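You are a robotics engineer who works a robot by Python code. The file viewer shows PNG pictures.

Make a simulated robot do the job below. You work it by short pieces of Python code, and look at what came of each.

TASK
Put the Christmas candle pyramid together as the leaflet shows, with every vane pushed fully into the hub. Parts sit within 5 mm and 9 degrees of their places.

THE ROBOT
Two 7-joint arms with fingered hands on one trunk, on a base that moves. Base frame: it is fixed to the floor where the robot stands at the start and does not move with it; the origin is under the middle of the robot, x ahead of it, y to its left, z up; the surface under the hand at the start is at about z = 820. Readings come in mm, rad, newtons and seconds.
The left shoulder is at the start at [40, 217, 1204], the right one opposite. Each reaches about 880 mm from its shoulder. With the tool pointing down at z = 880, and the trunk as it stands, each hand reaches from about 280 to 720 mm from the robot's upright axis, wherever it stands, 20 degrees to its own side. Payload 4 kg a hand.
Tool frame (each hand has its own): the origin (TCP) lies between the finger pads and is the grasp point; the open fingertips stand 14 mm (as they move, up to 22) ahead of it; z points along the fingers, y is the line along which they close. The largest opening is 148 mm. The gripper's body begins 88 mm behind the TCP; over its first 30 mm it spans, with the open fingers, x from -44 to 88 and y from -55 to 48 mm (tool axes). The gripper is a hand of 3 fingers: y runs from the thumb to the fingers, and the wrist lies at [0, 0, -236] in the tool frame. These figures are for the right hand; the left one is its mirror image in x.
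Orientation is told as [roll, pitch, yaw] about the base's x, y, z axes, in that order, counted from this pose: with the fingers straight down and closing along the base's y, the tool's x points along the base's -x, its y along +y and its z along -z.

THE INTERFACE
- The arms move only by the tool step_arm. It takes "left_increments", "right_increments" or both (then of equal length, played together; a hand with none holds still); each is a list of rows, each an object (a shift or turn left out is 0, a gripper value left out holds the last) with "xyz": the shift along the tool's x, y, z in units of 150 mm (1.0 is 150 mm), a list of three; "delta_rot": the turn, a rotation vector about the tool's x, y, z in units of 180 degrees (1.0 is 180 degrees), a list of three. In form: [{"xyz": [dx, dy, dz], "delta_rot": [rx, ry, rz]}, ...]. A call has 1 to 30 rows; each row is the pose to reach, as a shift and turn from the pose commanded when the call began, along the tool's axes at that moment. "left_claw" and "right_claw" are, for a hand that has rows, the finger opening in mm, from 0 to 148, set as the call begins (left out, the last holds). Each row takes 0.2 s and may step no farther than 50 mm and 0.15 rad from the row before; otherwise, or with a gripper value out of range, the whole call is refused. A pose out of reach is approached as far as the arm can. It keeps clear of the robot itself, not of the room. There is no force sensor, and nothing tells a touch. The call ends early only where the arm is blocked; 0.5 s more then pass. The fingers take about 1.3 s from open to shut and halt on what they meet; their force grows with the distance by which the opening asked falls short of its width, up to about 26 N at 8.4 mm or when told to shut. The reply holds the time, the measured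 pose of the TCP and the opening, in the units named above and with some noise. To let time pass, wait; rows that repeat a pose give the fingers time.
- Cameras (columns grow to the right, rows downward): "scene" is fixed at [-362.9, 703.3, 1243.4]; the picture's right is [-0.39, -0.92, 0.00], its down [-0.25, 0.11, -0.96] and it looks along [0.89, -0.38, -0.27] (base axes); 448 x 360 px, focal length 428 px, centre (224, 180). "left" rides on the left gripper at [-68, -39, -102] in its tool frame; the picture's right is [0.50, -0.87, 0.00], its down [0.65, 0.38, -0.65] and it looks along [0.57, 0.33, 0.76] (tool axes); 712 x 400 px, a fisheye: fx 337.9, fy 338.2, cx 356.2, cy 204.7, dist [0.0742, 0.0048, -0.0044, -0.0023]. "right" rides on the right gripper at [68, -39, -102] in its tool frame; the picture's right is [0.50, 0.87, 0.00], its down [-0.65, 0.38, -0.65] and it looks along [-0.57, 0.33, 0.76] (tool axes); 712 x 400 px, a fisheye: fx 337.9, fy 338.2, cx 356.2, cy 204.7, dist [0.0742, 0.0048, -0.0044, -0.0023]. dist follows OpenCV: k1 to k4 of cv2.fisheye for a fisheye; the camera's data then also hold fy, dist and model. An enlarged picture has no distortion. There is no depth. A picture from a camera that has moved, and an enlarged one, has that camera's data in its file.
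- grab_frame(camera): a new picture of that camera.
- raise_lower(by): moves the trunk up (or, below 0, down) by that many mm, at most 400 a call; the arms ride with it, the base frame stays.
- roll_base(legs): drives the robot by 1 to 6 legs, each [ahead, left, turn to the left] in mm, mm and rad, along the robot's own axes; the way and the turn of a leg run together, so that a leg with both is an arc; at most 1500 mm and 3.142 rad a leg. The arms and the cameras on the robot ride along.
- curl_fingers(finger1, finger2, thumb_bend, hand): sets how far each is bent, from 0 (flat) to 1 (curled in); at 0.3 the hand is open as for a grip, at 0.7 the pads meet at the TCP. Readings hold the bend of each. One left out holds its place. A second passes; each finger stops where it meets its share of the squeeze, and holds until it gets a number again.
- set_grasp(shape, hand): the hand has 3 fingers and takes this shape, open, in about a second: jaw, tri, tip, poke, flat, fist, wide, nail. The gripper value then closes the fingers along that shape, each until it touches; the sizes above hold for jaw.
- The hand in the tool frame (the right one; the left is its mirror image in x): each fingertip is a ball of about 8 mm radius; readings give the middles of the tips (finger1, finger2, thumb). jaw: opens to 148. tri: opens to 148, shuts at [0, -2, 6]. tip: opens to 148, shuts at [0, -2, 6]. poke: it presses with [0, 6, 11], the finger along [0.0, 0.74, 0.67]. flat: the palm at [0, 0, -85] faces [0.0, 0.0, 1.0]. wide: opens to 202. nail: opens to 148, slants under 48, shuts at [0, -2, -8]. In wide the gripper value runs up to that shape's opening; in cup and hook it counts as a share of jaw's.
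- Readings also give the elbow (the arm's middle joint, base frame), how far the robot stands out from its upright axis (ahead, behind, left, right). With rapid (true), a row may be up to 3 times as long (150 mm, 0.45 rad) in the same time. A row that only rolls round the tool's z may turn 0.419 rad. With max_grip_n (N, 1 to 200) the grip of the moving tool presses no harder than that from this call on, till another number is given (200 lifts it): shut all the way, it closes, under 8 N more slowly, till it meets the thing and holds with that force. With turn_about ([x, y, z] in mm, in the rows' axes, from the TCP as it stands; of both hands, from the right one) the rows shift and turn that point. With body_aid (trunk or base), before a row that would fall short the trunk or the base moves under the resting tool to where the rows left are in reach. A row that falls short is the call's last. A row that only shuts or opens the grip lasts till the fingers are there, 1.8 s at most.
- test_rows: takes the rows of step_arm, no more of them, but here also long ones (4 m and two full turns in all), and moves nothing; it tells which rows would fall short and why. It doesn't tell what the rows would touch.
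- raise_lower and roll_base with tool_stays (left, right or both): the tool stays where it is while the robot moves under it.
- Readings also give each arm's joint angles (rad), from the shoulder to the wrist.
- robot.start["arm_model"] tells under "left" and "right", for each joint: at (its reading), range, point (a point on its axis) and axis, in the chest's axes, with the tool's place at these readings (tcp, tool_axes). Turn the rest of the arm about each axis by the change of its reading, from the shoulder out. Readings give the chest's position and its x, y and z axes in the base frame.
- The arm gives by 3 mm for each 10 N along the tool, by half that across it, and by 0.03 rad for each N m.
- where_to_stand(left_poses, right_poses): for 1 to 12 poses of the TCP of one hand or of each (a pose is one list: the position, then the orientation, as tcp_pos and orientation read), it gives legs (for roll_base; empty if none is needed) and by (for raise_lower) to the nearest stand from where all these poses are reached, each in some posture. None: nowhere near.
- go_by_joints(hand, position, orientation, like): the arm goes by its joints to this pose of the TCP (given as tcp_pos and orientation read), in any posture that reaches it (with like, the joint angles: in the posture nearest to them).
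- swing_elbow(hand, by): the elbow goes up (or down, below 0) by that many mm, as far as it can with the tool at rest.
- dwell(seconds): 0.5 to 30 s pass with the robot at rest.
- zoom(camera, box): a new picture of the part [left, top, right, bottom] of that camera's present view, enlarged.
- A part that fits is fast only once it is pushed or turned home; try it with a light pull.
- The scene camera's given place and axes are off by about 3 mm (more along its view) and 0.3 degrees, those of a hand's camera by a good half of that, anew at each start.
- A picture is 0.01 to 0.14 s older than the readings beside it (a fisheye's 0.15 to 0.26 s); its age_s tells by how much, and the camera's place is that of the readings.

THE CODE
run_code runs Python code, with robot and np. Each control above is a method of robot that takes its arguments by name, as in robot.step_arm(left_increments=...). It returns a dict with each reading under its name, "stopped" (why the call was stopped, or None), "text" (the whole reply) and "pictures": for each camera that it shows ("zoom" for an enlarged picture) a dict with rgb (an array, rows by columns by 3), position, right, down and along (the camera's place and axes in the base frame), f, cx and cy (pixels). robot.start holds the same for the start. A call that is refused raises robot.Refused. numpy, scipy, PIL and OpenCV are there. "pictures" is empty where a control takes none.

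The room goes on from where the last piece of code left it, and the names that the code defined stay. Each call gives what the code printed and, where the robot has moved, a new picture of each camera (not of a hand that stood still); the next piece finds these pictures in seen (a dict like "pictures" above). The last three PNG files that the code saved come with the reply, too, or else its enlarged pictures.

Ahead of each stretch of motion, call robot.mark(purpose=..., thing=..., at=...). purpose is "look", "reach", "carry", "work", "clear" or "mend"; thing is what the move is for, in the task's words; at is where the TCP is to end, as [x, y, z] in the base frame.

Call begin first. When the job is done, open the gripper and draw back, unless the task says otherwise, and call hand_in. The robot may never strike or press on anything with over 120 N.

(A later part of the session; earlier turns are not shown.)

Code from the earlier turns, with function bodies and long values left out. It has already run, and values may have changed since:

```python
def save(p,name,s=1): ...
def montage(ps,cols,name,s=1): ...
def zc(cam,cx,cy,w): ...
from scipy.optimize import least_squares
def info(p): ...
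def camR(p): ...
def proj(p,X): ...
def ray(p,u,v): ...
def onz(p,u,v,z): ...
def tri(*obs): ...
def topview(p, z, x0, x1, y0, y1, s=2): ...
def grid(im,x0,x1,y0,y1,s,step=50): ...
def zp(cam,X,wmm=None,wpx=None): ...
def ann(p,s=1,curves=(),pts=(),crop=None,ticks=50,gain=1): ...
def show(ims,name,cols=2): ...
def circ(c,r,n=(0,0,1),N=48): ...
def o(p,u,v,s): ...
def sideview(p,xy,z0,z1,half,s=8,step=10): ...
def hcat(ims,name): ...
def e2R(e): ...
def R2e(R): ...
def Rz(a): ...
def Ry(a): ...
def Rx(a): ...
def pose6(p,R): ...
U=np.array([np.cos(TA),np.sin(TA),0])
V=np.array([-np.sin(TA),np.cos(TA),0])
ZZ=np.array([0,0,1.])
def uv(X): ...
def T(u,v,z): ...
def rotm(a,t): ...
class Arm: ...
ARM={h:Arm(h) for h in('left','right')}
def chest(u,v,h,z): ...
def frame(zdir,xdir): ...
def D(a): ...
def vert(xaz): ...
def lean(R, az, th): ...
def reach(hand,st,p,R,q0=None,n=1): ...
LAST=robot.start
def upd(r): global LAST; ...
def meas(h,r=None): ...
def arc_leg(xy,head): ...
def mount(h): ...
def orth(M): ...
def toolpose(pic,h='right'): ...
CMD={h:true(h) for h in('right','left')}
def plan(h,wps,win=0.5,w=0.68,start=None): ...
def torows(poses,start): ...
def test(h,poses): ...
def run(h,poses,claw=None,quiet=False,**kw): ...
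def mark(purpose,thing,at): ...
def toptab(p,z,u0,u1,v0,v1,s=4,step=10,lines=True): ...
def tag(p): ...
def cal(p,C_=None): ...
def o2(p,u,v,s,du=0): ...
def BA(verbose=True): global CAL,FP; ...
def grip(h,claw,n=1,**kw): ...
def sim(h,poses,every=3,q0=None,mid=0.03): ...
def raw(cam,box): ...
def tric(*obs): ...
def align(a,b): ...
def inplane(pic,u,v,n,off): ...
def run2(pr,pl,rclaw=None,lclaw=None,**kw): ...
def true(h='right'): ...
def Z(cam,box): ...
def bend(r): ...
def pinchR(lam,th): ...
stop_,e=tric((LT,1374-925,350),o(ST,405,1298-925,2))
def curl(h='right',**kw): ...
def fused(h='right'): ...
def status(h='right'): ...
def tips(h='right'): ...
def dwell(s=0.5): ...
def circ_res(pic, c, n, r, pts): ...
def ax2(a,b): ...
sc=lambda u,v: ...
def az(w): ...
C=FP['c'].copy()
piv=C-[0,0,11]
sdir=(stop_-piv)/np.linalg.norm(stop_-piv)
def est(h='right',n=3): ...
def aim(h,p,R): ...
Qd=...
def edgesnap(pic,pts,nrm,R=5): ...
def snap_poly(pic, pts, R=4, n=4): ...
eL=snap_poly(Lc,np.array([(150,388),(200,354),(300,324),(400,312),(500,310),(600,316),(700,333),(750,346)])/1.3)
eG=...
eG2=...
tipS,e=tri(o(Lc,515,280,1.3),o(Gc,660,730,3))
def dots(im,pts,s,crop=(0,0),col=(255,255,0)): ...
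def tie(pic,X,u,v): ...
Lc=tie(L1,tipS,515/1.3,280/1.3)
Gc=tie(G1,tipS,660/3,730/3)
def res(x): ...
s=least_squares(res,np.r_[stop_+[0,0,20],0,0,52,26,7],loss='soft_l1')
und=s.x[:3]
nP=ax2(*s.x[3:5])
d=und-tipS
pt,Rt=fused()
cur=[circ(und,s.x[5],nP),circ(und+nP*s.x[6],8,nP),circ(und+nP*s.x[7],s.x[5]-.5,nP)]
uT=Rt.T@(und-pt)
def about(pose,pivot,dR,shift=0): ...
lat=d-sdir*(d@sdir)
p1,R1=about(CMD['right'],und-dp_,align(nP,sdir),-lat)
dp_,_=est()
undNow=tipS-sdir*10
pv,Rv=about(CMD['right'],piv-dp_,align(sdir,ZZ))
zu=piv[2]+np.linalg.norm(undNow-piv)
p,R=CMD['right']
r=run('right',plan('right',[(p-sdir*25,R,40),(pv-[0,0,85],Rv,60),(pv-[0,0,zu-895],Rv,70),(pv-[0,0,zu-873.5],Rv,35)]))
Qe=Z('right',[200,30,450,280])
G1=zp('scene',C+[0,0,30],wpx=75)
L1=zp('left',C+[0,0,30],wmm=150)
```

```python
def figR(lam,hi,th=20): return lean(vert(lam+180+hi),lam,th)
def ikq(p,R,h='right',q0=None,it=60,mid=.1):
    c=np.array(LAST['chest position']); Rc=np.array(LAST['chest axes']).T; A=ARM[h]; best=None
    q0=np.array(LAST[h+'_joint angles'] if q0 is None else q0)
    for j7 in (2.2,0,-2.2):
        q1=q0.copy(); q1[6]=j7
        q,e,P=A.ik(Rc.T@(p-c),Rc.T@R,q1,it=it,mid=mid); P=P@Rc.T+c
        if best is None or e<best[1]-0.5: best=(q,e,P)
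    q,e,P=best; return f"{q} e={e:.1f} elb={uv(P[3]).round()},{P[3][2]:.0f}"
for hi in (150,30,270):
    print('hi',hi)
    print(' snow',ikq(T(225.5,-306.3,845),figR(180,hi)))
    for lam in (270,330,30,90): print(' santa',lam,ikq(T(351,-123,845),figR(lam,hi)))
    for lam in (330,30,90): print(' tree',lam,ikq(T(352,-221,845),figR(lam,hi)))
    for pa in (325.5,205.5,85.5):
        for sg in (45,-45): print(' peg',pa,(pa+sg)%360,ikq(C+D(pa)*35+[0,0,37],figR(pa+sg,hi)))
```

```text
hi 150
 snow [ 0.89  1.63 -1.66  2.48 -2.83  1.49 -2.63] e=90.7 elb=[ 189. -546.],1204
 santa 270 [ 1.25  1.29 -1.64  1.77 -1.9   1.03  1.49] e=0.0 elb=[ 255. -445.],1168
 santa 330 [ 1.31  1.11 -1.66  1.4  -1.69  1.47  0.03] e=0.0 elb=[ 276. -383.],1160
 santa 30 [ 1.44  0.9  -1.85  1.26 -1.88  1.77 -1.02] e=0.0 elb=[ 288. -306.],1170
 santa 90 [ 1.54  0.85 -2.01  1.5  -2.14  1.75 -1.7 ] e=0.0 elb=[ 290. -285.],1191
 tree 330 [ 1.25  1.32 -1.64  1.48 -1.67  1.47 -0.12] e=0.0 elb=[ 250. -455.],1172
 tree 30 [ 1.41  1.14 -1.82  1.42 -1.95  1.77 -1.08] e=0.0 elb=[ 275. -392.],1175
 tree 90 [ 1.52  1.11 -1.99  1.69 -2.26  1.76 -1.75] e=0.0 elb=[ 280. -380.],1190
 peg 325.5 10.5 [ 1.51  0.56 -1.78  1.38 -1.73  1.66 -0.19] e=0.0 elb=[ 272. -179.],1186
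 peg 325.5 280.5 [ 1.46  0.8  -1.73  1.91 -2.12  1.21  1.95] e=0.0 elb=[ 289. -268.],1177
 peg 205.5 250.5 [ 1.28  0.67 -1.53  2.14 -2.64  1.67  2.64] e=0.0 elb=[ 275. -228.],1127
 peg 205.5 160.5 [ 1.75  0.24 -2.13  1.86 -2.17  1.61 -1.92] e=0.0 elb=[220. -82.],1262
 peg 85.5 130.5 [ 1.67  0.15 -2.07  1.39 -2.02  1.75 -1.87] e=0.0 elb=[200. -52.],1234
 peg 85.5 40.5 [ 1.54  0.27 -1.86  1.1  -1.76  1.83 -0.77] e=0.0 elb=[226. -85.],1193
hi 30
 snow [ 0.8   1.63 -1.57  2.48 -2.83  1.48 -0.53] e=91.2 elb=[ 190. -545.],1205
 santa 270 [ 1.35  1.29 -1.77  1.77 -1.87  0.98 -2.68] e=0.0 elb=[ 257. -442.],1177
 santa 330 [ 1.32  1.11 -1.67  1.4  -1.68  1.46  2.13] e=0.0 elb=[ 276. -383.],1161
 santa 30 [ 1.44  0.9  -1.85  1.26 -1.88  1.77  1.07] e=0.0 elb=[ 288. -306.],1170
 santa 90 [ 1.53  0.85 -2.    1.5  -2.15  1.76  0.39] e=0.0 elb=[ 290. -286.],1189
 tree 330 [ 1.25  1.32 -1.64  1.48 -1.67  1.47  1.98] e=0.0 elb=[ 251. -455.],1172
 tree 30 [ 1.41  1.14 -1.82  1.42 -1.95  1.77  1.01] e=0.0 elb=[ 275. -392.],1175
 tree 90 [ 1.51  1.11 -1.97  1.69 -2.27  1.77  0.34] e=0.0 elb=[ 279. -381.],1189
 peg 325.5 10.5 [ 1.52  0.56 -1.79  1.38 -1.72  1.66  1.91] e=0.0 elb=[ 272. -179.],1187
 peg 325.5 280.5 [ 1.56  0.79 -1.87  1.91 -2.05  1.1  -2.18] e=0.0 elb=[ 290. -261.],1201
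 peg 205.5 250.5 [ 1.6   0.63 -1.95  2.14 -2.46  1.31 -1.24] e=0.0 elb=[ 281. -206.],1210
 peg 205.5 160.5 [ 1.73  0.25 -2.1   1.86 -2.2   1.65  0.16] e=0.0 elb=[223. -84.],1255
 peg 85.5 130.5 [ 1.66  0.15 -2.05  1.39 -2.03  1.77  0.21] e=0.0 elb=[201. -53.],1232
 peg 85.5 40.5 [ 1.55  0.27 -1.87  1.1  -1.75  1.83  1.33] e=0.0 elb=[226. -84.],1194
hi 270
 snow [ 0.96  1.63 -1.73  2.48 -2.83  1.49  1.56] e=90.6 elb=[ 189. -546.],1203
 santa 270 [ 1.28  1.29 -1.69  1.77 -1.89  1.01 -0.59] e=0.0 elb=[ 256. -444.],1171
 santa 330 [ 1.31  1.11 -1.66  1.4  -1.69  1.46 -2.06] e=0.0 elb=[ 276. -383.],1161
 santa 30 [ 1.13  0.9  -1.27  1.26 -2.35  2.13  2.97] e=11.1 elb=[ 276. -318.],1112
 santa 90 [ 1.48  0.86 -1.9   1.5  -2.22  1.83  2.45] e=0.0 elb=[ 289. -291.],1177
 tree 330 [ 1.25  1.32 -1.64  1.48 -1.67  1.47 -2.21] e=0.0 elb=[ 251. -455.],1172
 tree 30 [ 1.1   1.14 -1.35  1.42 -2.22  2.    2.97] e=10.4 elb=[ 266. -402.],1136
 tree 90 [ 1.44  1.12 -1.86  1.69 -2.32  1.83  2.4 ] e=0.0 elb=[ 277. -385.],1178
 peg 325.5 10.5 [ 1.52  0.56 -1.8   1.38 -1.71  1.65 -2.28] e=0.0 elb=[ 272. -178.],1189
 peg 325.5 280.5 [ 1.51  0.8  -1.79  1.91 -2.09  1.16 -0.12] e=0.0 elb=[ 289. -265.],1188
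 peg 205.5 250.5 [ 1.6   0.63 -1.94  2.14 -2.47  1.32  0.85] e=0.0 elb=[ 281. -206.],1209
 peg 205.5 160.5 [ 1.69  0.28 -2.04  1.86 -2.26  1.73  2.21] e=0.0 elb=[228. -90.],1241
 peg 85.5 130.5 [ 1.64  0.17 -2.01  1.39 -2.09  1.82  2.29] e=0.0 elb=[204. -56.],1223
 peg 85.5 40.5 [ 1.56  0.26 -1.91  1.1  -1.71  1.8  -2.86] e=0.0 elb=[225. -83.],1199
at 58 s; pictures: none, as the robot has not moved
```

```python
def ikall(p,R,h='right',dz=0,dh=0,n=14,seed=0):
    c=np.array(LAST['chest position'])+[0,0,dz]; Rc=Rz(dh)@np.array(LAST['chest axes']).T; A=ARM[h]; rng=np.random.default_rng(seed); out=[]
    for i in range(n):
        q0=np.array([1.3,1.5,-1.6,2,-2.2,1.3,0])+rng.normal(size=7)*[.5,.3,.6,.3,.6,.4,2]
        q,e,P=A.ik(Rc.T@(p-c),Rc.T@R,np.clip(q0,A.rg[:,0],A.rg[:,1]),it=60,mid=.15); P=P@Rc.T+c
        mg=np.minimum(q-A.rg[:,0],A.rg[:,1]-q).min()
        out.append((e>1,-mg if e<=1 else e,q,e,P))
    out.sort(key=lambda a:a[:2]); _,m,q,e,P=out[0]
    return f"{q} e={e:.1f} mg={-m:.2f} elb={uv(P[3]).round()},{P[3][2]:.0f}"
for dz,dh in ((0,0),(110,0),(0,-20)):
    for lam in (135,150,165,180):
        print(dz,dh,lam,ikall(T(225.5,-306.3,845),lean(vert(390),lam,20),dz=dz,dh=dh))
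```

```text
0 0 135 [ 1.14  1.45 -1.78  2.45 -2.83  1.86 -0.77] e=16.2 mg=-16.18 elb=[ 224. -500.],1176
0 0 150 [ 1.06  1.5  -1.74  2.48 -2.83  1.79 -0.7 ] e=58.4 mg=-58.44 elb=[ 215. -514.],1180
0 0 165 [ 0.92  1.56 -1.64  2.48 -2.83  1.67 -0.62] e=82.8 mg=-82.76 elb=[ 202. -530.],1189
0 0 180 [ 0.84  1.63 -1.62  2.48 -2.83  1.48 -0.53] e=91.1 mg=-91.08 elb=[ 190. -545.],1204
110 0 135 [ 1.09  1.26 -2.07  2.2  -2.83  1.54 -0.46] e=57.5 mg=-57.48 elb=[ 247. -449.],1245
110 0 150 [ 1.12  1.28 -2.16  2.25 -2.83  1.5  -0.35] e=120.8 mg=-120.77 elb=[ 245. -456.],1251
110 0 165 [ 1.02  1.34 -2.06  2.29 -2.83  1.46 -0.32] e=175.3 mg=-175.31 elb=[ 233. -478.],1252
110 0 180 [ 0.57  1.42 -1.59  2.31 -2.83  1.38 -0.35] e=201.3 mg=-201.26 elb=[ 210. -510.],1249
0 -20 135 [ 1.55  0.94 -2.11  2.23 -2.67  1.75 -0.76] e=0.0 mg=0.20 elb=[ 203. -497.],1191
0 -20 150 [ 1.5   1.   -2.08  2.29 -2.77  1.73 -0.74] e=0.0 mg=0.09 elb=[ 193. -517.],1182
0 -20 165 [ 1.44  1.08 -2.01  2.33 -2.83  1.68 -0.73] e=5.7 mg=-5.72 elb=[ 177. -542.],1173
0 -20 180 [ 1.34  1.16 -1.9   2.35 -2.83  1.59 -0.75] e=16.4 mg=-16.40 elb=[ 158. -568.],1163
at 58 s; pictures: none, as the robot has not moved
```

```python
FAZ=(30,150,270)
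def hand_spheres(rs,h='right'):
    if np.isscalar(rs): rs=[rs]*3
    Sx=[];lab=[]
    def seg(a,b,r,l,n=6):
        for t in np.linspace(0,1,n): Sx.append([*(np.array(a)*(1-t)+np.array(b)*t),r]); lab.append(l)
    for a,r,l in zip(FAZ,rs,('f1','f2','th')):
        e=np.array([np.cos(np.radians(a)),np.sin(np.radians(a)),0]); mr=41+(r-8)*.36; dr=24+(r-8)*.74
        B_=e*38+[0,0,-85]; M_=e*mr+[0,0,-85+np.sqrt(44**2-(mr-38)**2)]; D_=e*dr+[0,0,-13.5-(r-8)*.07]; T_=e*r+[0,0,6]
        seg(B_,M_,10.5,l+'p'); seg(M_,M_,12,l+'m',1); seg(M_,D_,10,l+'m'); seg(D_,(D_+T_)/2,10,l+'d',3); seg((D_+T_)/2,T_,8.7,l+'t',3)
    for z,R_ in((-98,38),(-110,38),(-122,35),(-136,30),(-152,30),(-170,30),(-190,30)):
        for a in np.arange(0,360,20): Sx.append([R_*np.cos(np.radians(a)),R_*np.sin(np.radians(a)),z,11]); lab.append('body')
    for R_ in(0,15,28):
        for a in np.arange(0,360,30): Sx.append([R_*np.cos(np.radians(a)),R_*np.sin(np.radians(a)),-95,10]); lab.append('palm')
    seg([0,0,-215],[0,0,-250],55,'wrist',2); seg([71,-41,-108],[78,-45,-119],15,'cam',3); seg([40,-23,-112],[70,-40,-112],6,'cam',4); seg([78,-45,-138],[40,-23,-135],5,'cable',4)
    Sx=np.array(Sx)
    if h=='left': Sx[:,0]*=-1
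    return Sx,np.array(lab)
def cyl(xy,r,z0,z1): return ('cyl',np.array(xy[:2]),r,z0,z1)
def cap(a,b,r): return ('cap',np.array(a,float),np.array(b,float),r)
def sdist(P,ob):
    if ob[0]=='cyl':
        _,c,r,z0,z1=ob; dr=np.linalg.norm(P[:,:2]-c,axis=1)-r; dz=np.maximum(z0-P[:,2],P[:,2]-z1)
        return np.hypot(np.maximum(dr,0),np.maximum(dz,0))+np.minimum(np.maximum(dr,dz),0)
    _,a,b,r=ob; d=b-a; t=np.clip((P-a)@d/(d@d),0,1); return np.linalg.norm(P-a-np.outer(t,d),axis=1)-r
def clear(p,R,rs,obs,h='right',top=3):
    Sx,lab=hand_spheres(rs,h); P=Sx[:,:3]@R.T+p; out=[]
    for k,ob in obs.items():
        d=sdist(P,ob)-Sx[:,3]; i=np.argmin(d); out.append((round(float(d[i]),1),k,str(lab[i])))
    return sorted(out)[:top]
FL=826.5
TRAY={'floor':cyl(T(380,-300,0),900,700,FL)}
for i in range(4):
    TRAY[f'cand{i}']=cyl(FP[f'cand{i}'],7,FL,919); TRAY[f'wick{i}']=cyl(FP[f'cand{i}'],1,FL,924); TRAY[f'ccup{i}']=cyl(FP[f'cand{i}'],12,FL,842.5)
    X=FP[f'post{i}'] if i<3 else 2*FP['post2']-FP['post1']; TRAY[f'post{i}']=cyl(X,8,FL,956.5); TRAY[f'pcup{i}']=cyl(X,12,FL,842.5)
TRAY['hub']=cyl(FP['hub'],31,FL,851); TRAY['knob']=cyl(FP['hub'],8,FL,882)
SN=FP['snow']; res_=[]
for th in (16,20):
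  for lam in (110,120,130,140):
    for fa in range(-20,21,10):
        R=lean(vert(30+fa),lam,th); g=np.r_[SN[:2],840.5]; p=g-R@[0,0,6]
        res_.append((clear(p,R,24,{k:v for k,v in TRAY.items() if k!='floor'}),clear(p,R,24,{'floor':TRAY['floor']}),th,lam,fa))
res_.sort(key=lambda a:-a[0][0][0])
for a in res_[:14]: print(a)
for dz in (0,-50):
  for th,lam in((16,120),(16,130),(16,140),(20,120),(20,130)): print(dz,th,lam,ikall(T(225.5,-306.3,846),lean(vert(390),lam,th),dz=dz,n=8))
```

```text
([(3.0, 'ccup3', 'tht'), (3.4, 'cand2', 'body'), (3.9, 'pcup0', 'f2t')], [(-0.9, 'floor', 'tht')], 16, 110, 10)
([(2.9, 'ccup3', 'tht'), (3.6, 'pcup0', 'f2t'), (4.4, 'cand3', 'f1p')], [(-1.2, 'floor', 'tht')], 16, 120, 10)
([(2.0, 'cand3', 'f1p'), (2.7, 'ccup3', 'tht'), (3.3, 'pcup0', 'f2t')], [(-1.3, 'floor', 'tht')], 16, 130, 10)
([(1.1, 'cand3', 'f1p'), (2.6, 'ccup3', 'tht'), (3.1, 'pcup0', 'f2t')], [(-1.2, 'floor', 'tht')], 16, 140, 10)
([(0.8, 'pcup0', 'f2t'), (1.7, 'post0', 'f2m'), (1.9, 'cand1', 'cam')], [(-0.9, 'floor', 'tht')], 16, 120, 20)
([(-0.0, 'cand3', 'f1p'), (0.5, 'pcup0', 'f2t'), (1.8, 'post0', 'f2d')], [(-1.2, 'floor', 'tht')], 16, 130, 20)
([(-1.1, 'ccup3', 'tht'), (3.7, 'wick2', 'body'), (3.8, 'cand2', 'body')], [(-1.2, 'floor', 'tht')], 16, 110, 0)
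([(-1.2, 'ccup3', 'tht'), (3.8, 'cand3', 'tht'), (5.4, 'wick3', 'palm')], [(-1.3, 'floor', 'tht')], 16, 120, 0)
([(-1.3, 'ccup3', 'tht'), (1.8, 'cand2', 'body'), (2.6, 'cand3', 'f1p')], [(-2.9, 'floor', 'tht')], 20, 120, 0)
([(-1.4, 'ccup3', 'tht'), (3.6, 'cand3', 'tht'), (6.4, 'wick3', 'palm')], [(-1.2, 'floor', 'tht')], 16, 130, 0)
([(-1.4, 'cand3', 'f1p'), (2.4, 'cand1', 'cam'), (2.4, 'wick1', 'cam')], [(-2.9, 'floor', 'tht')], 20, 130, 10)
([(-1.5, 'ccup3', 'tht'), (3.5, 'cand3', 'tht'), (6.8, 'pcup0', 'f2t')], [(-0.9, 'floor', 'tht')], 16, 140, 0)
([(-1.5, 'ccup3', 'tht'), (0.6, 'cand3', 'f1p'), (3.9, 'wick3', 'f1p')], [(-2.8, 'floor', 'tht')], 20, 130, 0)
([(-1.8, 'wick1', 'cam'), (-1.6, 'cand1', 'cam'), (1.1, 'pcup0', 'f2t')], [(-0.4, 'floor', 'tht')], 16, 110, 20)
0 16 120 [ 1.12  1.48 -1.7   2.38 -2.68  1.79 -0.85] e=0.0 mg=0.13 elb=[ 221. -506.],1181
0 16 130 [ 1.08  1.5  -1.67  2.42 -2.74  1.77 -0.81] e=0.0 mg=0.10 elb=[ 217. -512.],1182
0 16 140 [ 1.02  1.52 -1.64  2.44 -2.78  1.73 -0.77] e=0.0 mg=0.07 elb=[ 212. -518.],1184
0 20 120 [ 1.2   1.42 -1.8   2.39 -2.75  1.9  -0.84] e=0.0 mg=0.11 elb=[ 231. -490.],1176
0 20 130 [ 1.15  1.44 -1.77  2.43 -2.83  1.88 -0.79] e=0.0 mg=0.03 elb=[ 227. -497.],1175
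-50 16 120 [ 1.25  1.53 -1.64  2.45 -2.61  1.95 -0.97] e=0.0 mg=0.06 elb=[ 212. -519.],1146
-50 16 130 [ 1.07  1.55 -1.48  2.48 -2.66  1.93 -0.94] e=2.6 mg=-2.60 elb=[ 208. -525.],1147
-50 16 140 [ 1.15  1.58 -1.57  2.48 -2.69  1.87 -0.89] e=21.7 mg=-21.70 elb=[ 202. -532.],1151
-50 20 120 [ 1.35  1.48 -1.76  2.46 -2.7   2.06 -0.96] e=0.0 mg=0.05 elb=[ 224. -503.],1142
-50 20 130 [ 1.2   1.5  -1.63  2.48 -2.76  2.05 -0.93] e=15.1 mg=-15.05 elb=[ 218. -511.],1140
at 58 s; pictures: none, as the robot has not moved
```

```python
p,R=CMD['right']
run('right',plan('right',[(p-[0,0,3.2],R,12)],win=.3))
G0=zp('scene',C+[0,0,30],wpx=75)
mark('clear','turntable plate',p+D(338)*70+[0,0,50])
curl(finger2=0.615,thumb_bend=0.645); status()
Qe=Z('right',[200,30,450,280]); G1=zp('scene',C+[0,0,30],wpx=75)
show([ann(cal(G0),2,curves=[circ(C+[0,0,10],52)]),ann(cal(G1),2,curves=[circ(C+[0,0,10],52)]),ann(Qe,1)],'a.png')
pt,Rt=fused(); print('lean az',az(-Rt[:,2]))
```

```text
t=59.4 right uv=[181.06  92.73] z=899.1 err=[-1.15 -1.03  2.76] rot=[ 0.12  0.03 -0.14] w=23.5 bend=[0.57, 0.64, 0.68] q=[1.485, 0.67, -1.831, 1.436, -1.278, 1.316, 2.028] elbow=[ 283. -222.],1175.1 chest=1210.8 stopped=None
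[0.57, 0.62, 0.65] [[27.5, 16.1, 6.3], [-19.0, 10.9, 7.6], [0.3, -16.2, 4.7]] None
t=60.7 right uv=[180.14  92.3 ] z=897.7 err=[-1.94 -1.67  1.39] rot=[ 0.02  0.06 -0.11] w=27.0 bend=[0.57, 0.62, 0.65] q=[1.485, 0.67, -1.831, 1.436, -1.278, 1.316, 2.028] elbow=[ 283. -222.],1175.1 chest=1210.8 stopped=None
lean az 341.2580784166031
at 61 s; pictures: scene, right, a.png
```

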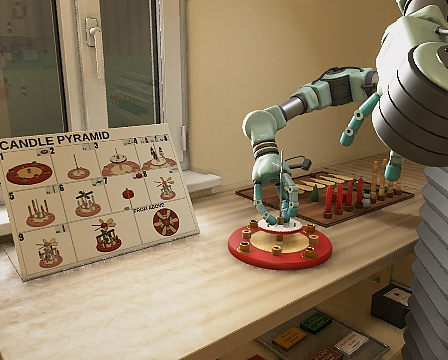

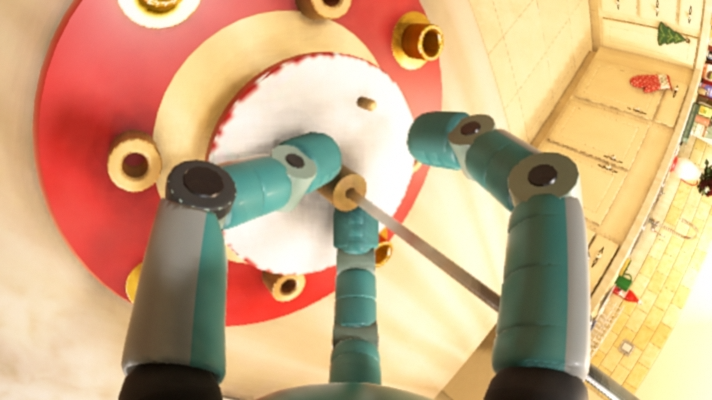

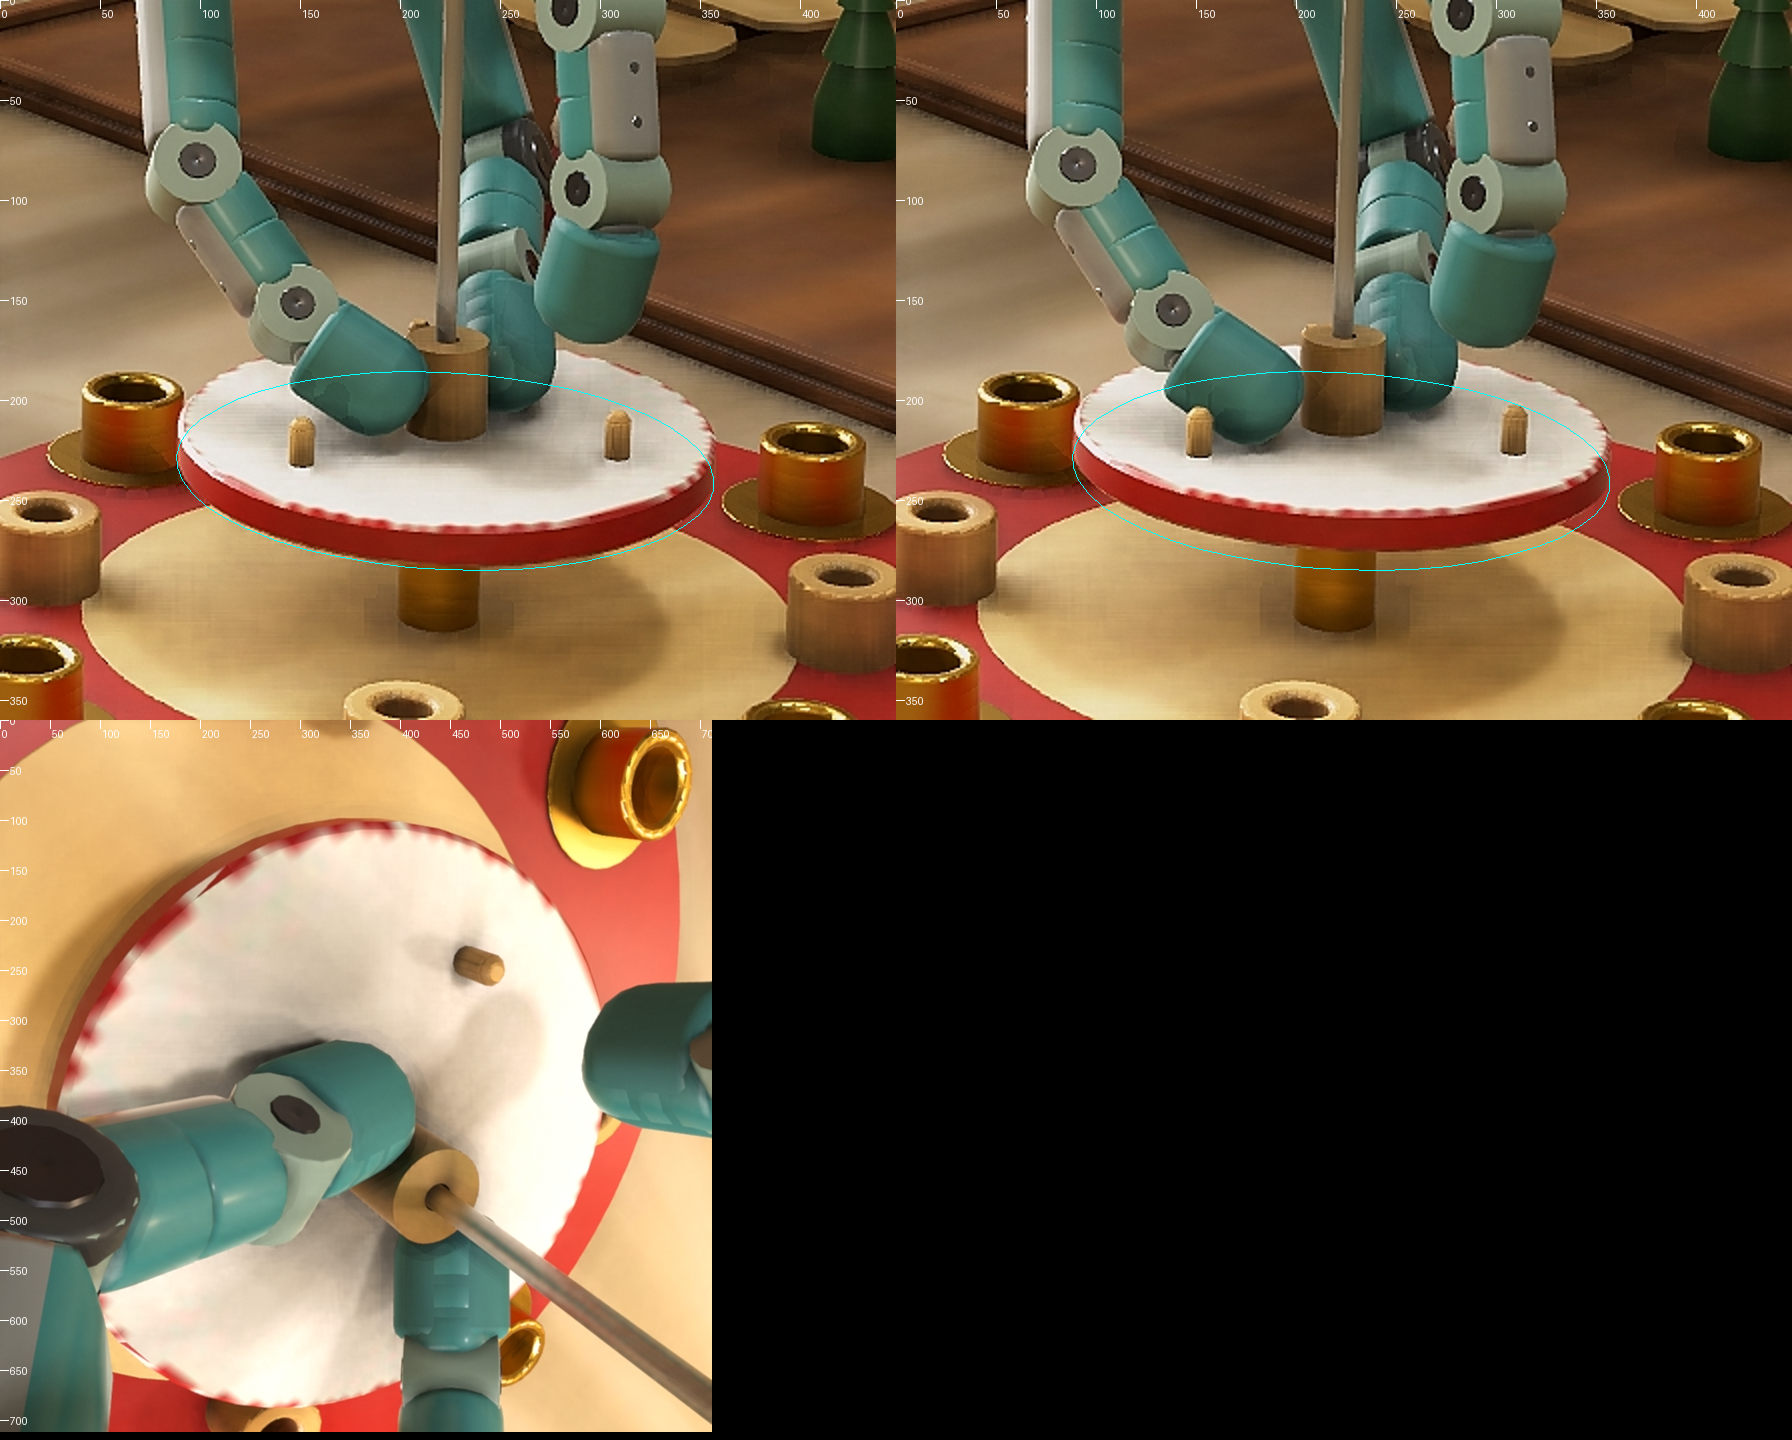

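```python
def pathclear(path,rs,obs,h='right',sub=3,off=None):
    dp,dR=est(h); worst={}; pr=CMD[h]
    for i,(p,R) in enumerate(path):
        for t in np.arange(1,sub+1)/sub:
            pp_=pr[0]*(1-t)+p*t; RR=orth(pr[1]*(1-t)+R*t)
            for d,k,l in clear(pp_+dp,dR@RR,rs,obs,h,top=99):
                if k not in worst or d<worst[k][0]: worst[k]=(d,k,l,i)
        pr=(p,R)
    return sorted(worst.values())[:5]
PYR={'shaft':cyl(C,2,860,1054)}
p,R=CMD['right']; lam=341.3; lat=D(lam+90)
print(clear(pt,Rt,(32,23,18),PYR))
for sg in (1,-1):
    path=plan('right',[(p+[0,0,14]+D(lam)*3,R,50),(p+[0,0,26]+D(lam)*16+lat*sg*2,R,80),(p+[0,0,38]+D(lam)*36+lat*sg*9,R,100),(p+[0,0,55]+D(lam)*75+lat*sg*10,R,140)],win=.35)
    print(sg,len(path),pathclear(path,(32,23,18),PYR))
```

```text
[(4.6, 'shaft', 'f1p')]
1 8 [(-3.4, 'shaft', 'f1t', 4)]
-1 8 [(4.4, 'shaft', 'f1p', 0)]
at 61 s; pictures: none, as the robot has not moved
```

```python
run('right',path,quiet=True)
SA=FP['santa'].copy(); Rf=lean(vert(325.5+270),325.5,17); TIP=np.array([0,0,6.])
gp,gR=aim('right',np.r_[SA[:2],843.8]-Rf@TIP,Rf)
mark('reach','Santa figure',gp)
p,R=CMD['right']
path=plan('right',[(gp+[0,0,95]-U*15+V*20,gR,200),(gp+[0,0,60],gR,150),(gp+[0,0,28],gR,90)])
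print(pathclear(path,25,{**PYR,**TRAY}))
run('right',path,claw=34)
true('left')
Q1=zp('right',SA-[0,0,35],wmm=80); L1=zp('left',C+[0,0,30],wmm=150); G1=zp('scene',C+[0,0,30],wpx=75)
cur=[circ(np.r_[SA[:2],z],r) for z,r in((827,12),(841,12),(858,9.5))]
show([ann(cal(Q1),1,curves=cur,pts=[SA]),ann(cal(L1),1),ann(cal(G1),2,curves=[circ(C+[0,0,10],52)])],'a.png')
```

```text
[(29.3, 'floor', 'tht', 10), (48.9, 'shaft', 'f1t', 0), (69.7, 'cand0', 'f1d', 6), (73.8, 'wick0', 'f1d', 6), (76.5, 'cand1', 'f1m', 10)]
t=66.4 right uv=[ 352.74 -123.95] z=876.3 err=[-1.42 -1.19  0.52] rot=[-0.11  0.29 -0.04] w=34.3 bend=[0.61, 0.61, 0.61] q=[1.593, 1.14, -1.974, 1.524, -1.602, 1.354, 1.26] elbow=[ 277. -389.],1209.2 chest=1215.2 stopped=None
at 66 s; pictures: scene, right, a.png
```

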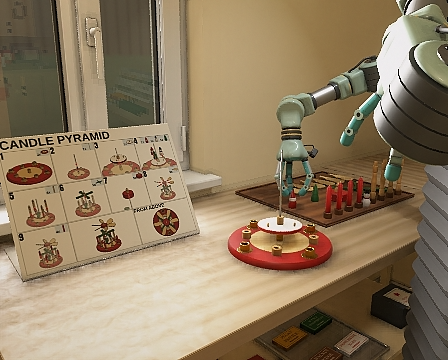

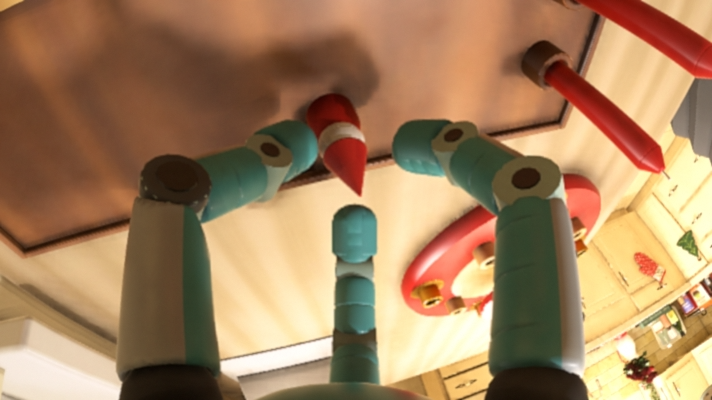

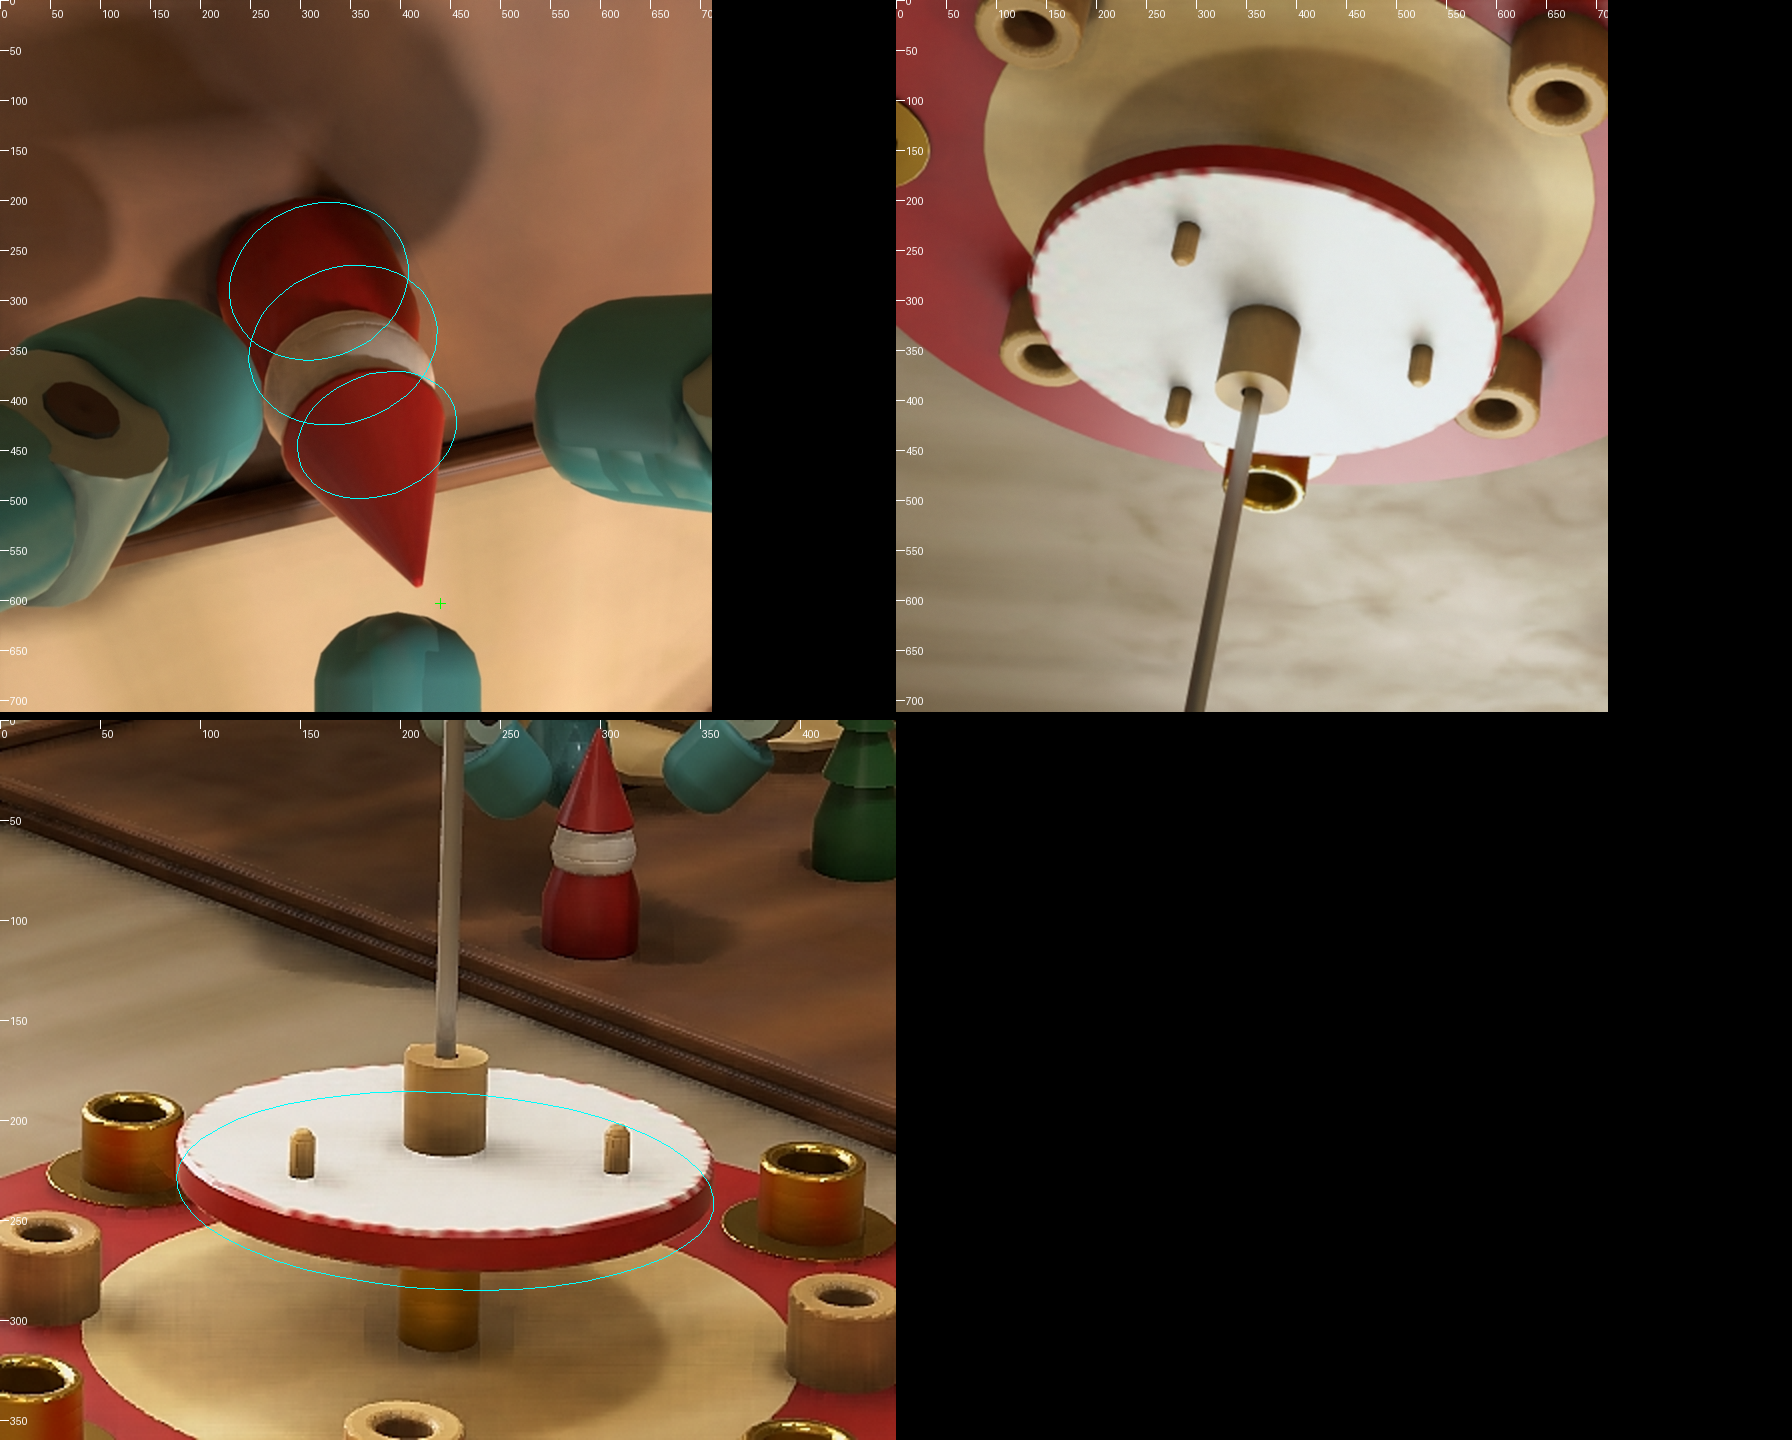

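```python
def tie_base(pic,obs):
    # shift a picture so that known base features fall on their picked pixels
    q=cal(pic); es=[]
    for k,u,v in obs:
        o_,d=ray(q,u,v); X=FP[k]; es.append((X-o_)-d*((X-o_)@d))
    q=dict(q); q['position']=q['position']+np.mean(es,0); print('tie',np.array(es)); return q
Lc=tie_base(L1,[('w2',1560-896,99),('w3',1029-896,29),('w1',1495-896,412)])
Gc=tie_base(G1,[('b0',133/2,(1110-720)/2),('b3',812/2,(1161-720)/2),('w3',845/2,(1296-720)/2),('w1',46/2,(1232-720)/2)])
for nm,a,b in [('boss',(1252-896,392),(446/2,(1055-720)/2)),('peg205',(1184-896,262),(617/2,(1126-720)/2)),('peg85',(1419-896,383),(302/2,(1130-720)/2)),('peg325',(1176-896,425),(415/2,(1047-720)/2))]:
    X,e=tri((Lc,*a),(Gc,*b)); print(nm,uv(X),X[2].round(1),e,az(X-C).round(1),np.linalg.norm((X-C)[:2]).round(1))
Qc=cal(Q1); X,e=tri((Qc,418,585),(Gc,599/2,8/2)); print('santa',uv(X),X[2],e,X-SA)
pt,Rt=toolpose(Q1); print(Rt.T@(X-pt), pt-CMD['right'][0], est()[0])
```

```text
tie [[-0.85  0.45 -0.7 ]
 [-0.96  0.38 -1.01]
 [-1.18  0.44 -1.39]]
tie [[ 0.01  0.22 -0.25]
 [ 0.08 -0.03  0.2 ]
 [ 0.03 -0.14  0.26]
 [ 0.06  0.29 -0.19]]
boss [183.34  95.37] 896.9 [0.15 0.15] 326.8 2.6
peg205 [151.04  81.37] 888.8 [0.3 0.3] 207.1 33.8
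peg85 [186.03 130.76] 888.9 [0.2 0.2] 81.9 34.3
peg325 [211.85  75.71] 886.1 [0.49 0.49] 325.5 37.2
santa [ 352.95 -125.19] 882.8388447558527 [0. 0.] [ 2.36 -1.55 -1.32]
[ 1.3   1.37 -6.02] [-0.91 -0.99  0.91] [-1.5  -1.3   1.56]
at 66 s; pictures: none, as the robot has not moved
```

```python
sh=np.r_[X[:2],X[2]-39.3]-(pt+Rt@TIP); print(sh)
p,R=CMD['right']
run('right',plan('right',[(p+[sh[0],sh[1],-10],R,60),(p+sh,R,50)],win=.4),max_grip_n=8)
G0=zp('scene',SA-[0,0,30],wpx=75)
r=grip('right',0); print(r['right_fingertips'])
Q1=Z('right',[270,90,440,260]); G1=zp('scene',SA-[0,0,30],wpx=75)
show([ann(G0,4,crop=(134,90,314,270)),ann(G1,4,crop=(134,90,314,270)),ann(Q1,1)],'a.png')
```

```text
[  1.67  -1.94 -27.4 ]
t=67.8 right uv=[ 353.   -126.61] z=849.1 err=[-2.18 -1.77  0.77] rot=[-0.12  0.3  -0.03] w=34.3 bend=[0.61, 0.61, 0.61] q=[1.524, 1.122, -1.967, 1.485, -1.583, 1.293, 1.248] elbow=[ 278. -387.],1193.3 chest=1215.2 stopped=None
t=69.0 right uv=[ 353.05 -126.77] z=849.1 err=[-2.1  -1.92  0.72] rot=[-0.12  0.29 -0.04] w=19.7 bend=[0.65, 0.66, 0.65] q=[1.524, 1.124, -1.969, 1.487, -1.583, 1.292, 1.25] elbow=[ 278. -387.],1193.3 chest=1215.2 stopped=None
[[15.4, 9.0, 4.6], [-14.3, 8.5, 5.6], [0.2, -17.6, 6.8]]
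at 69 s; pictures: scene, right, a.png
```

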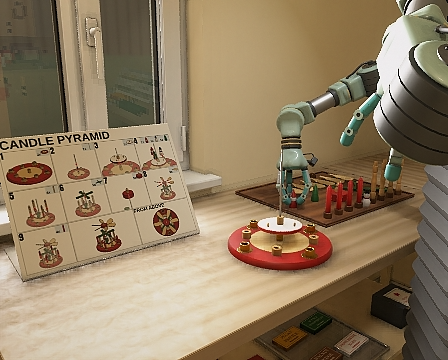

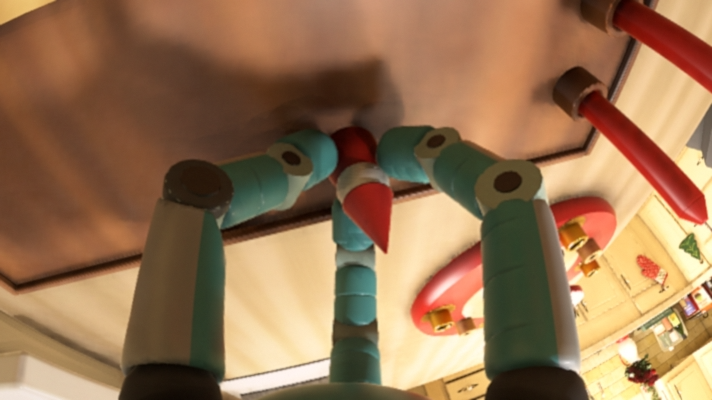

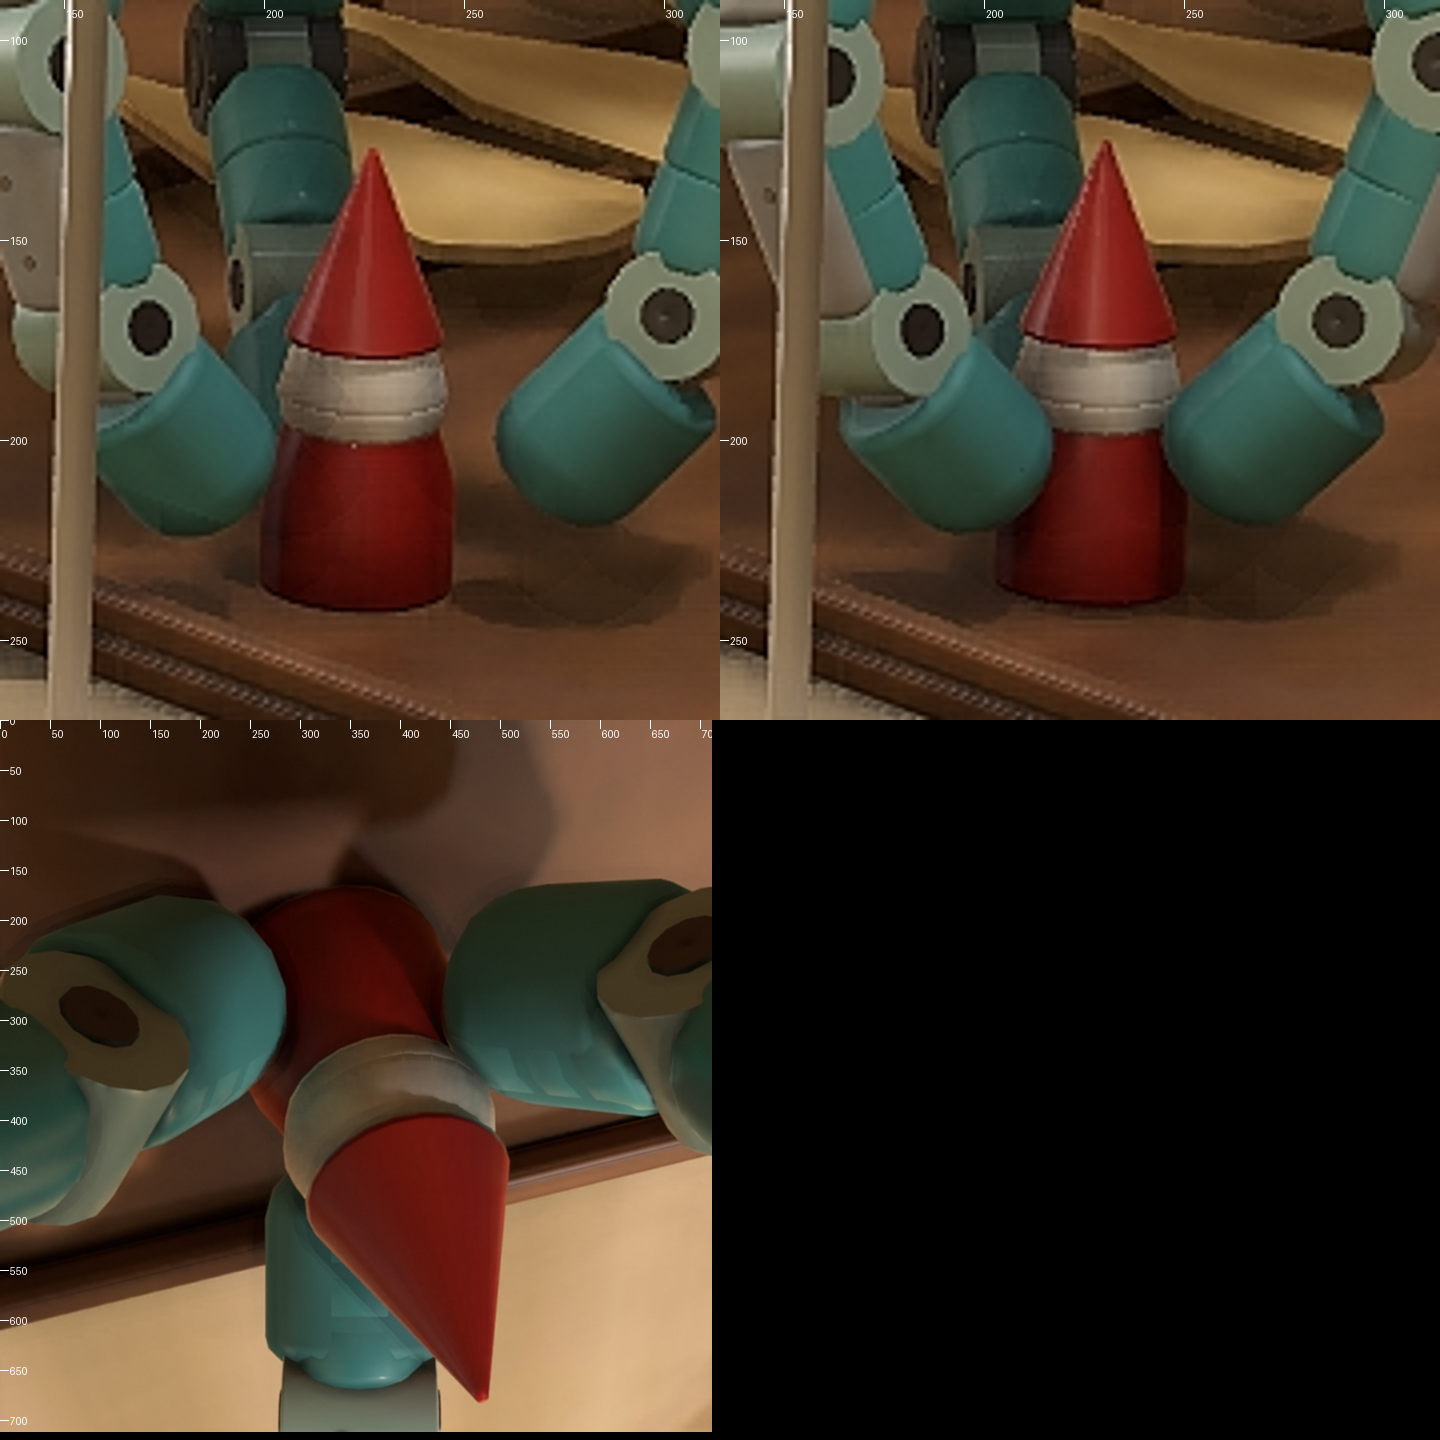

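```python
pt,Rt=fused(); aT=Rt.T@ZZ; bT=TIP-aT*17.3
pegs={325:T(211.85,75.71,886.1),205:T(151.04,81.37,888.8),85:T(186.03,130.76,888.9)}
def plnormal(P):
    a,b,c=P; n=np.cross(b-a,c-a); return n/np.linalg.norm(n)*np.sign(n[2])
nPl=plnormal(list(pegs.values())); print(nPl,az(nPl),np.degrees(np.arccos(nPl[2])))
def shaft_top():
    true('left'); X=C+[0,0,193]; return zp('left',X,wpx=70),zp('scene',X,wpx=75)
PYR={'shaft':cap(C,C+nPl*193,2),'boss':cap(C+nPl*20,C+nPl*29,8),'plate':cyl(C,52,871,878.5)}
Rq=align(ZZ,nPl)@Rt
print('final',clear(pegs[325]-nPl*9-Rq@bT,Rq,18,PYR),'open',clear(pegs[325]-nPl*9-Rq@bT,Rq,25,PYR))
hp,hR=aim('right',pegs[325]+nPl*14-Rq@bT,Rq)
mark('carry','Santa figure',hp-[0,0,23])
p,R=CMD['right']
path=plan('right',[(p+[0,0,15],R,50),(p+[0,0,75]+D(125)*35,R,150),(hp+D(320)*45+[0,0,12],hR,200),(hp,hR,80)])
print(pathclear(path,18,{**PYR,**TRAY}))
r=run('right',path); print(r['right_fingertips'])
true('left'); X=pegs[325]+[0,0,20]
Q1=Z('right',[270,80,450,260]); L1=zp('left',X,wmm=100); G1=zp('scene',X,wpx=75)
pts=[pegs[325],pegs[325]+nPl*14]
show([ann(cal(Q1),1.3,pts=pts),ann(cal(L1),1.3,pts=pts)],'a.png'); ann(cal(G1),5,pts=pts,crop=(134,60,314,280)).save('b.png')
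```

```text
[ 0.05 -0.02  1.  ] 322.8648874161805 2.97827765067822
final [(1.3, 'plate', 'tht'), (16.1, 'boss', 'f2t'), (18.4, 'shaft', 'body')] open [(3.0, 'plate', 'tht'), (17.2, 'boss', 'f2t'), (18.4, 'shaft', 'body')]
[(3.5, 'floor', 'tht', 0), (18.4, 'shaft', 'body', 13), (24.2, 'plate', 'tht', 13), (28.4, 'boss', 'f2t', 13), (64.5, 'cand0', 'f1m', 5)]
t=72.9 right uv=[215.51  73.96] z=924.4 err=[-1.36 -1.09  2.09] rot=[ 0.21  0.31 -0.  ] w=20.0 bend=[0.65, 0.66, 0.65] q=[1.613, 0.744, -1.861, 1.676, -1.632, 1.264, 1.859] elbow=[ 287. -246.],1219.6 chest=1216.5 stopped=None
[[15.4, 9.0, 4.6], [-14.3, 8.5, 5.6], [0.2, -16.8, 5.6]]
at 73 s; pictures: scene, right, a.png, b.png
```

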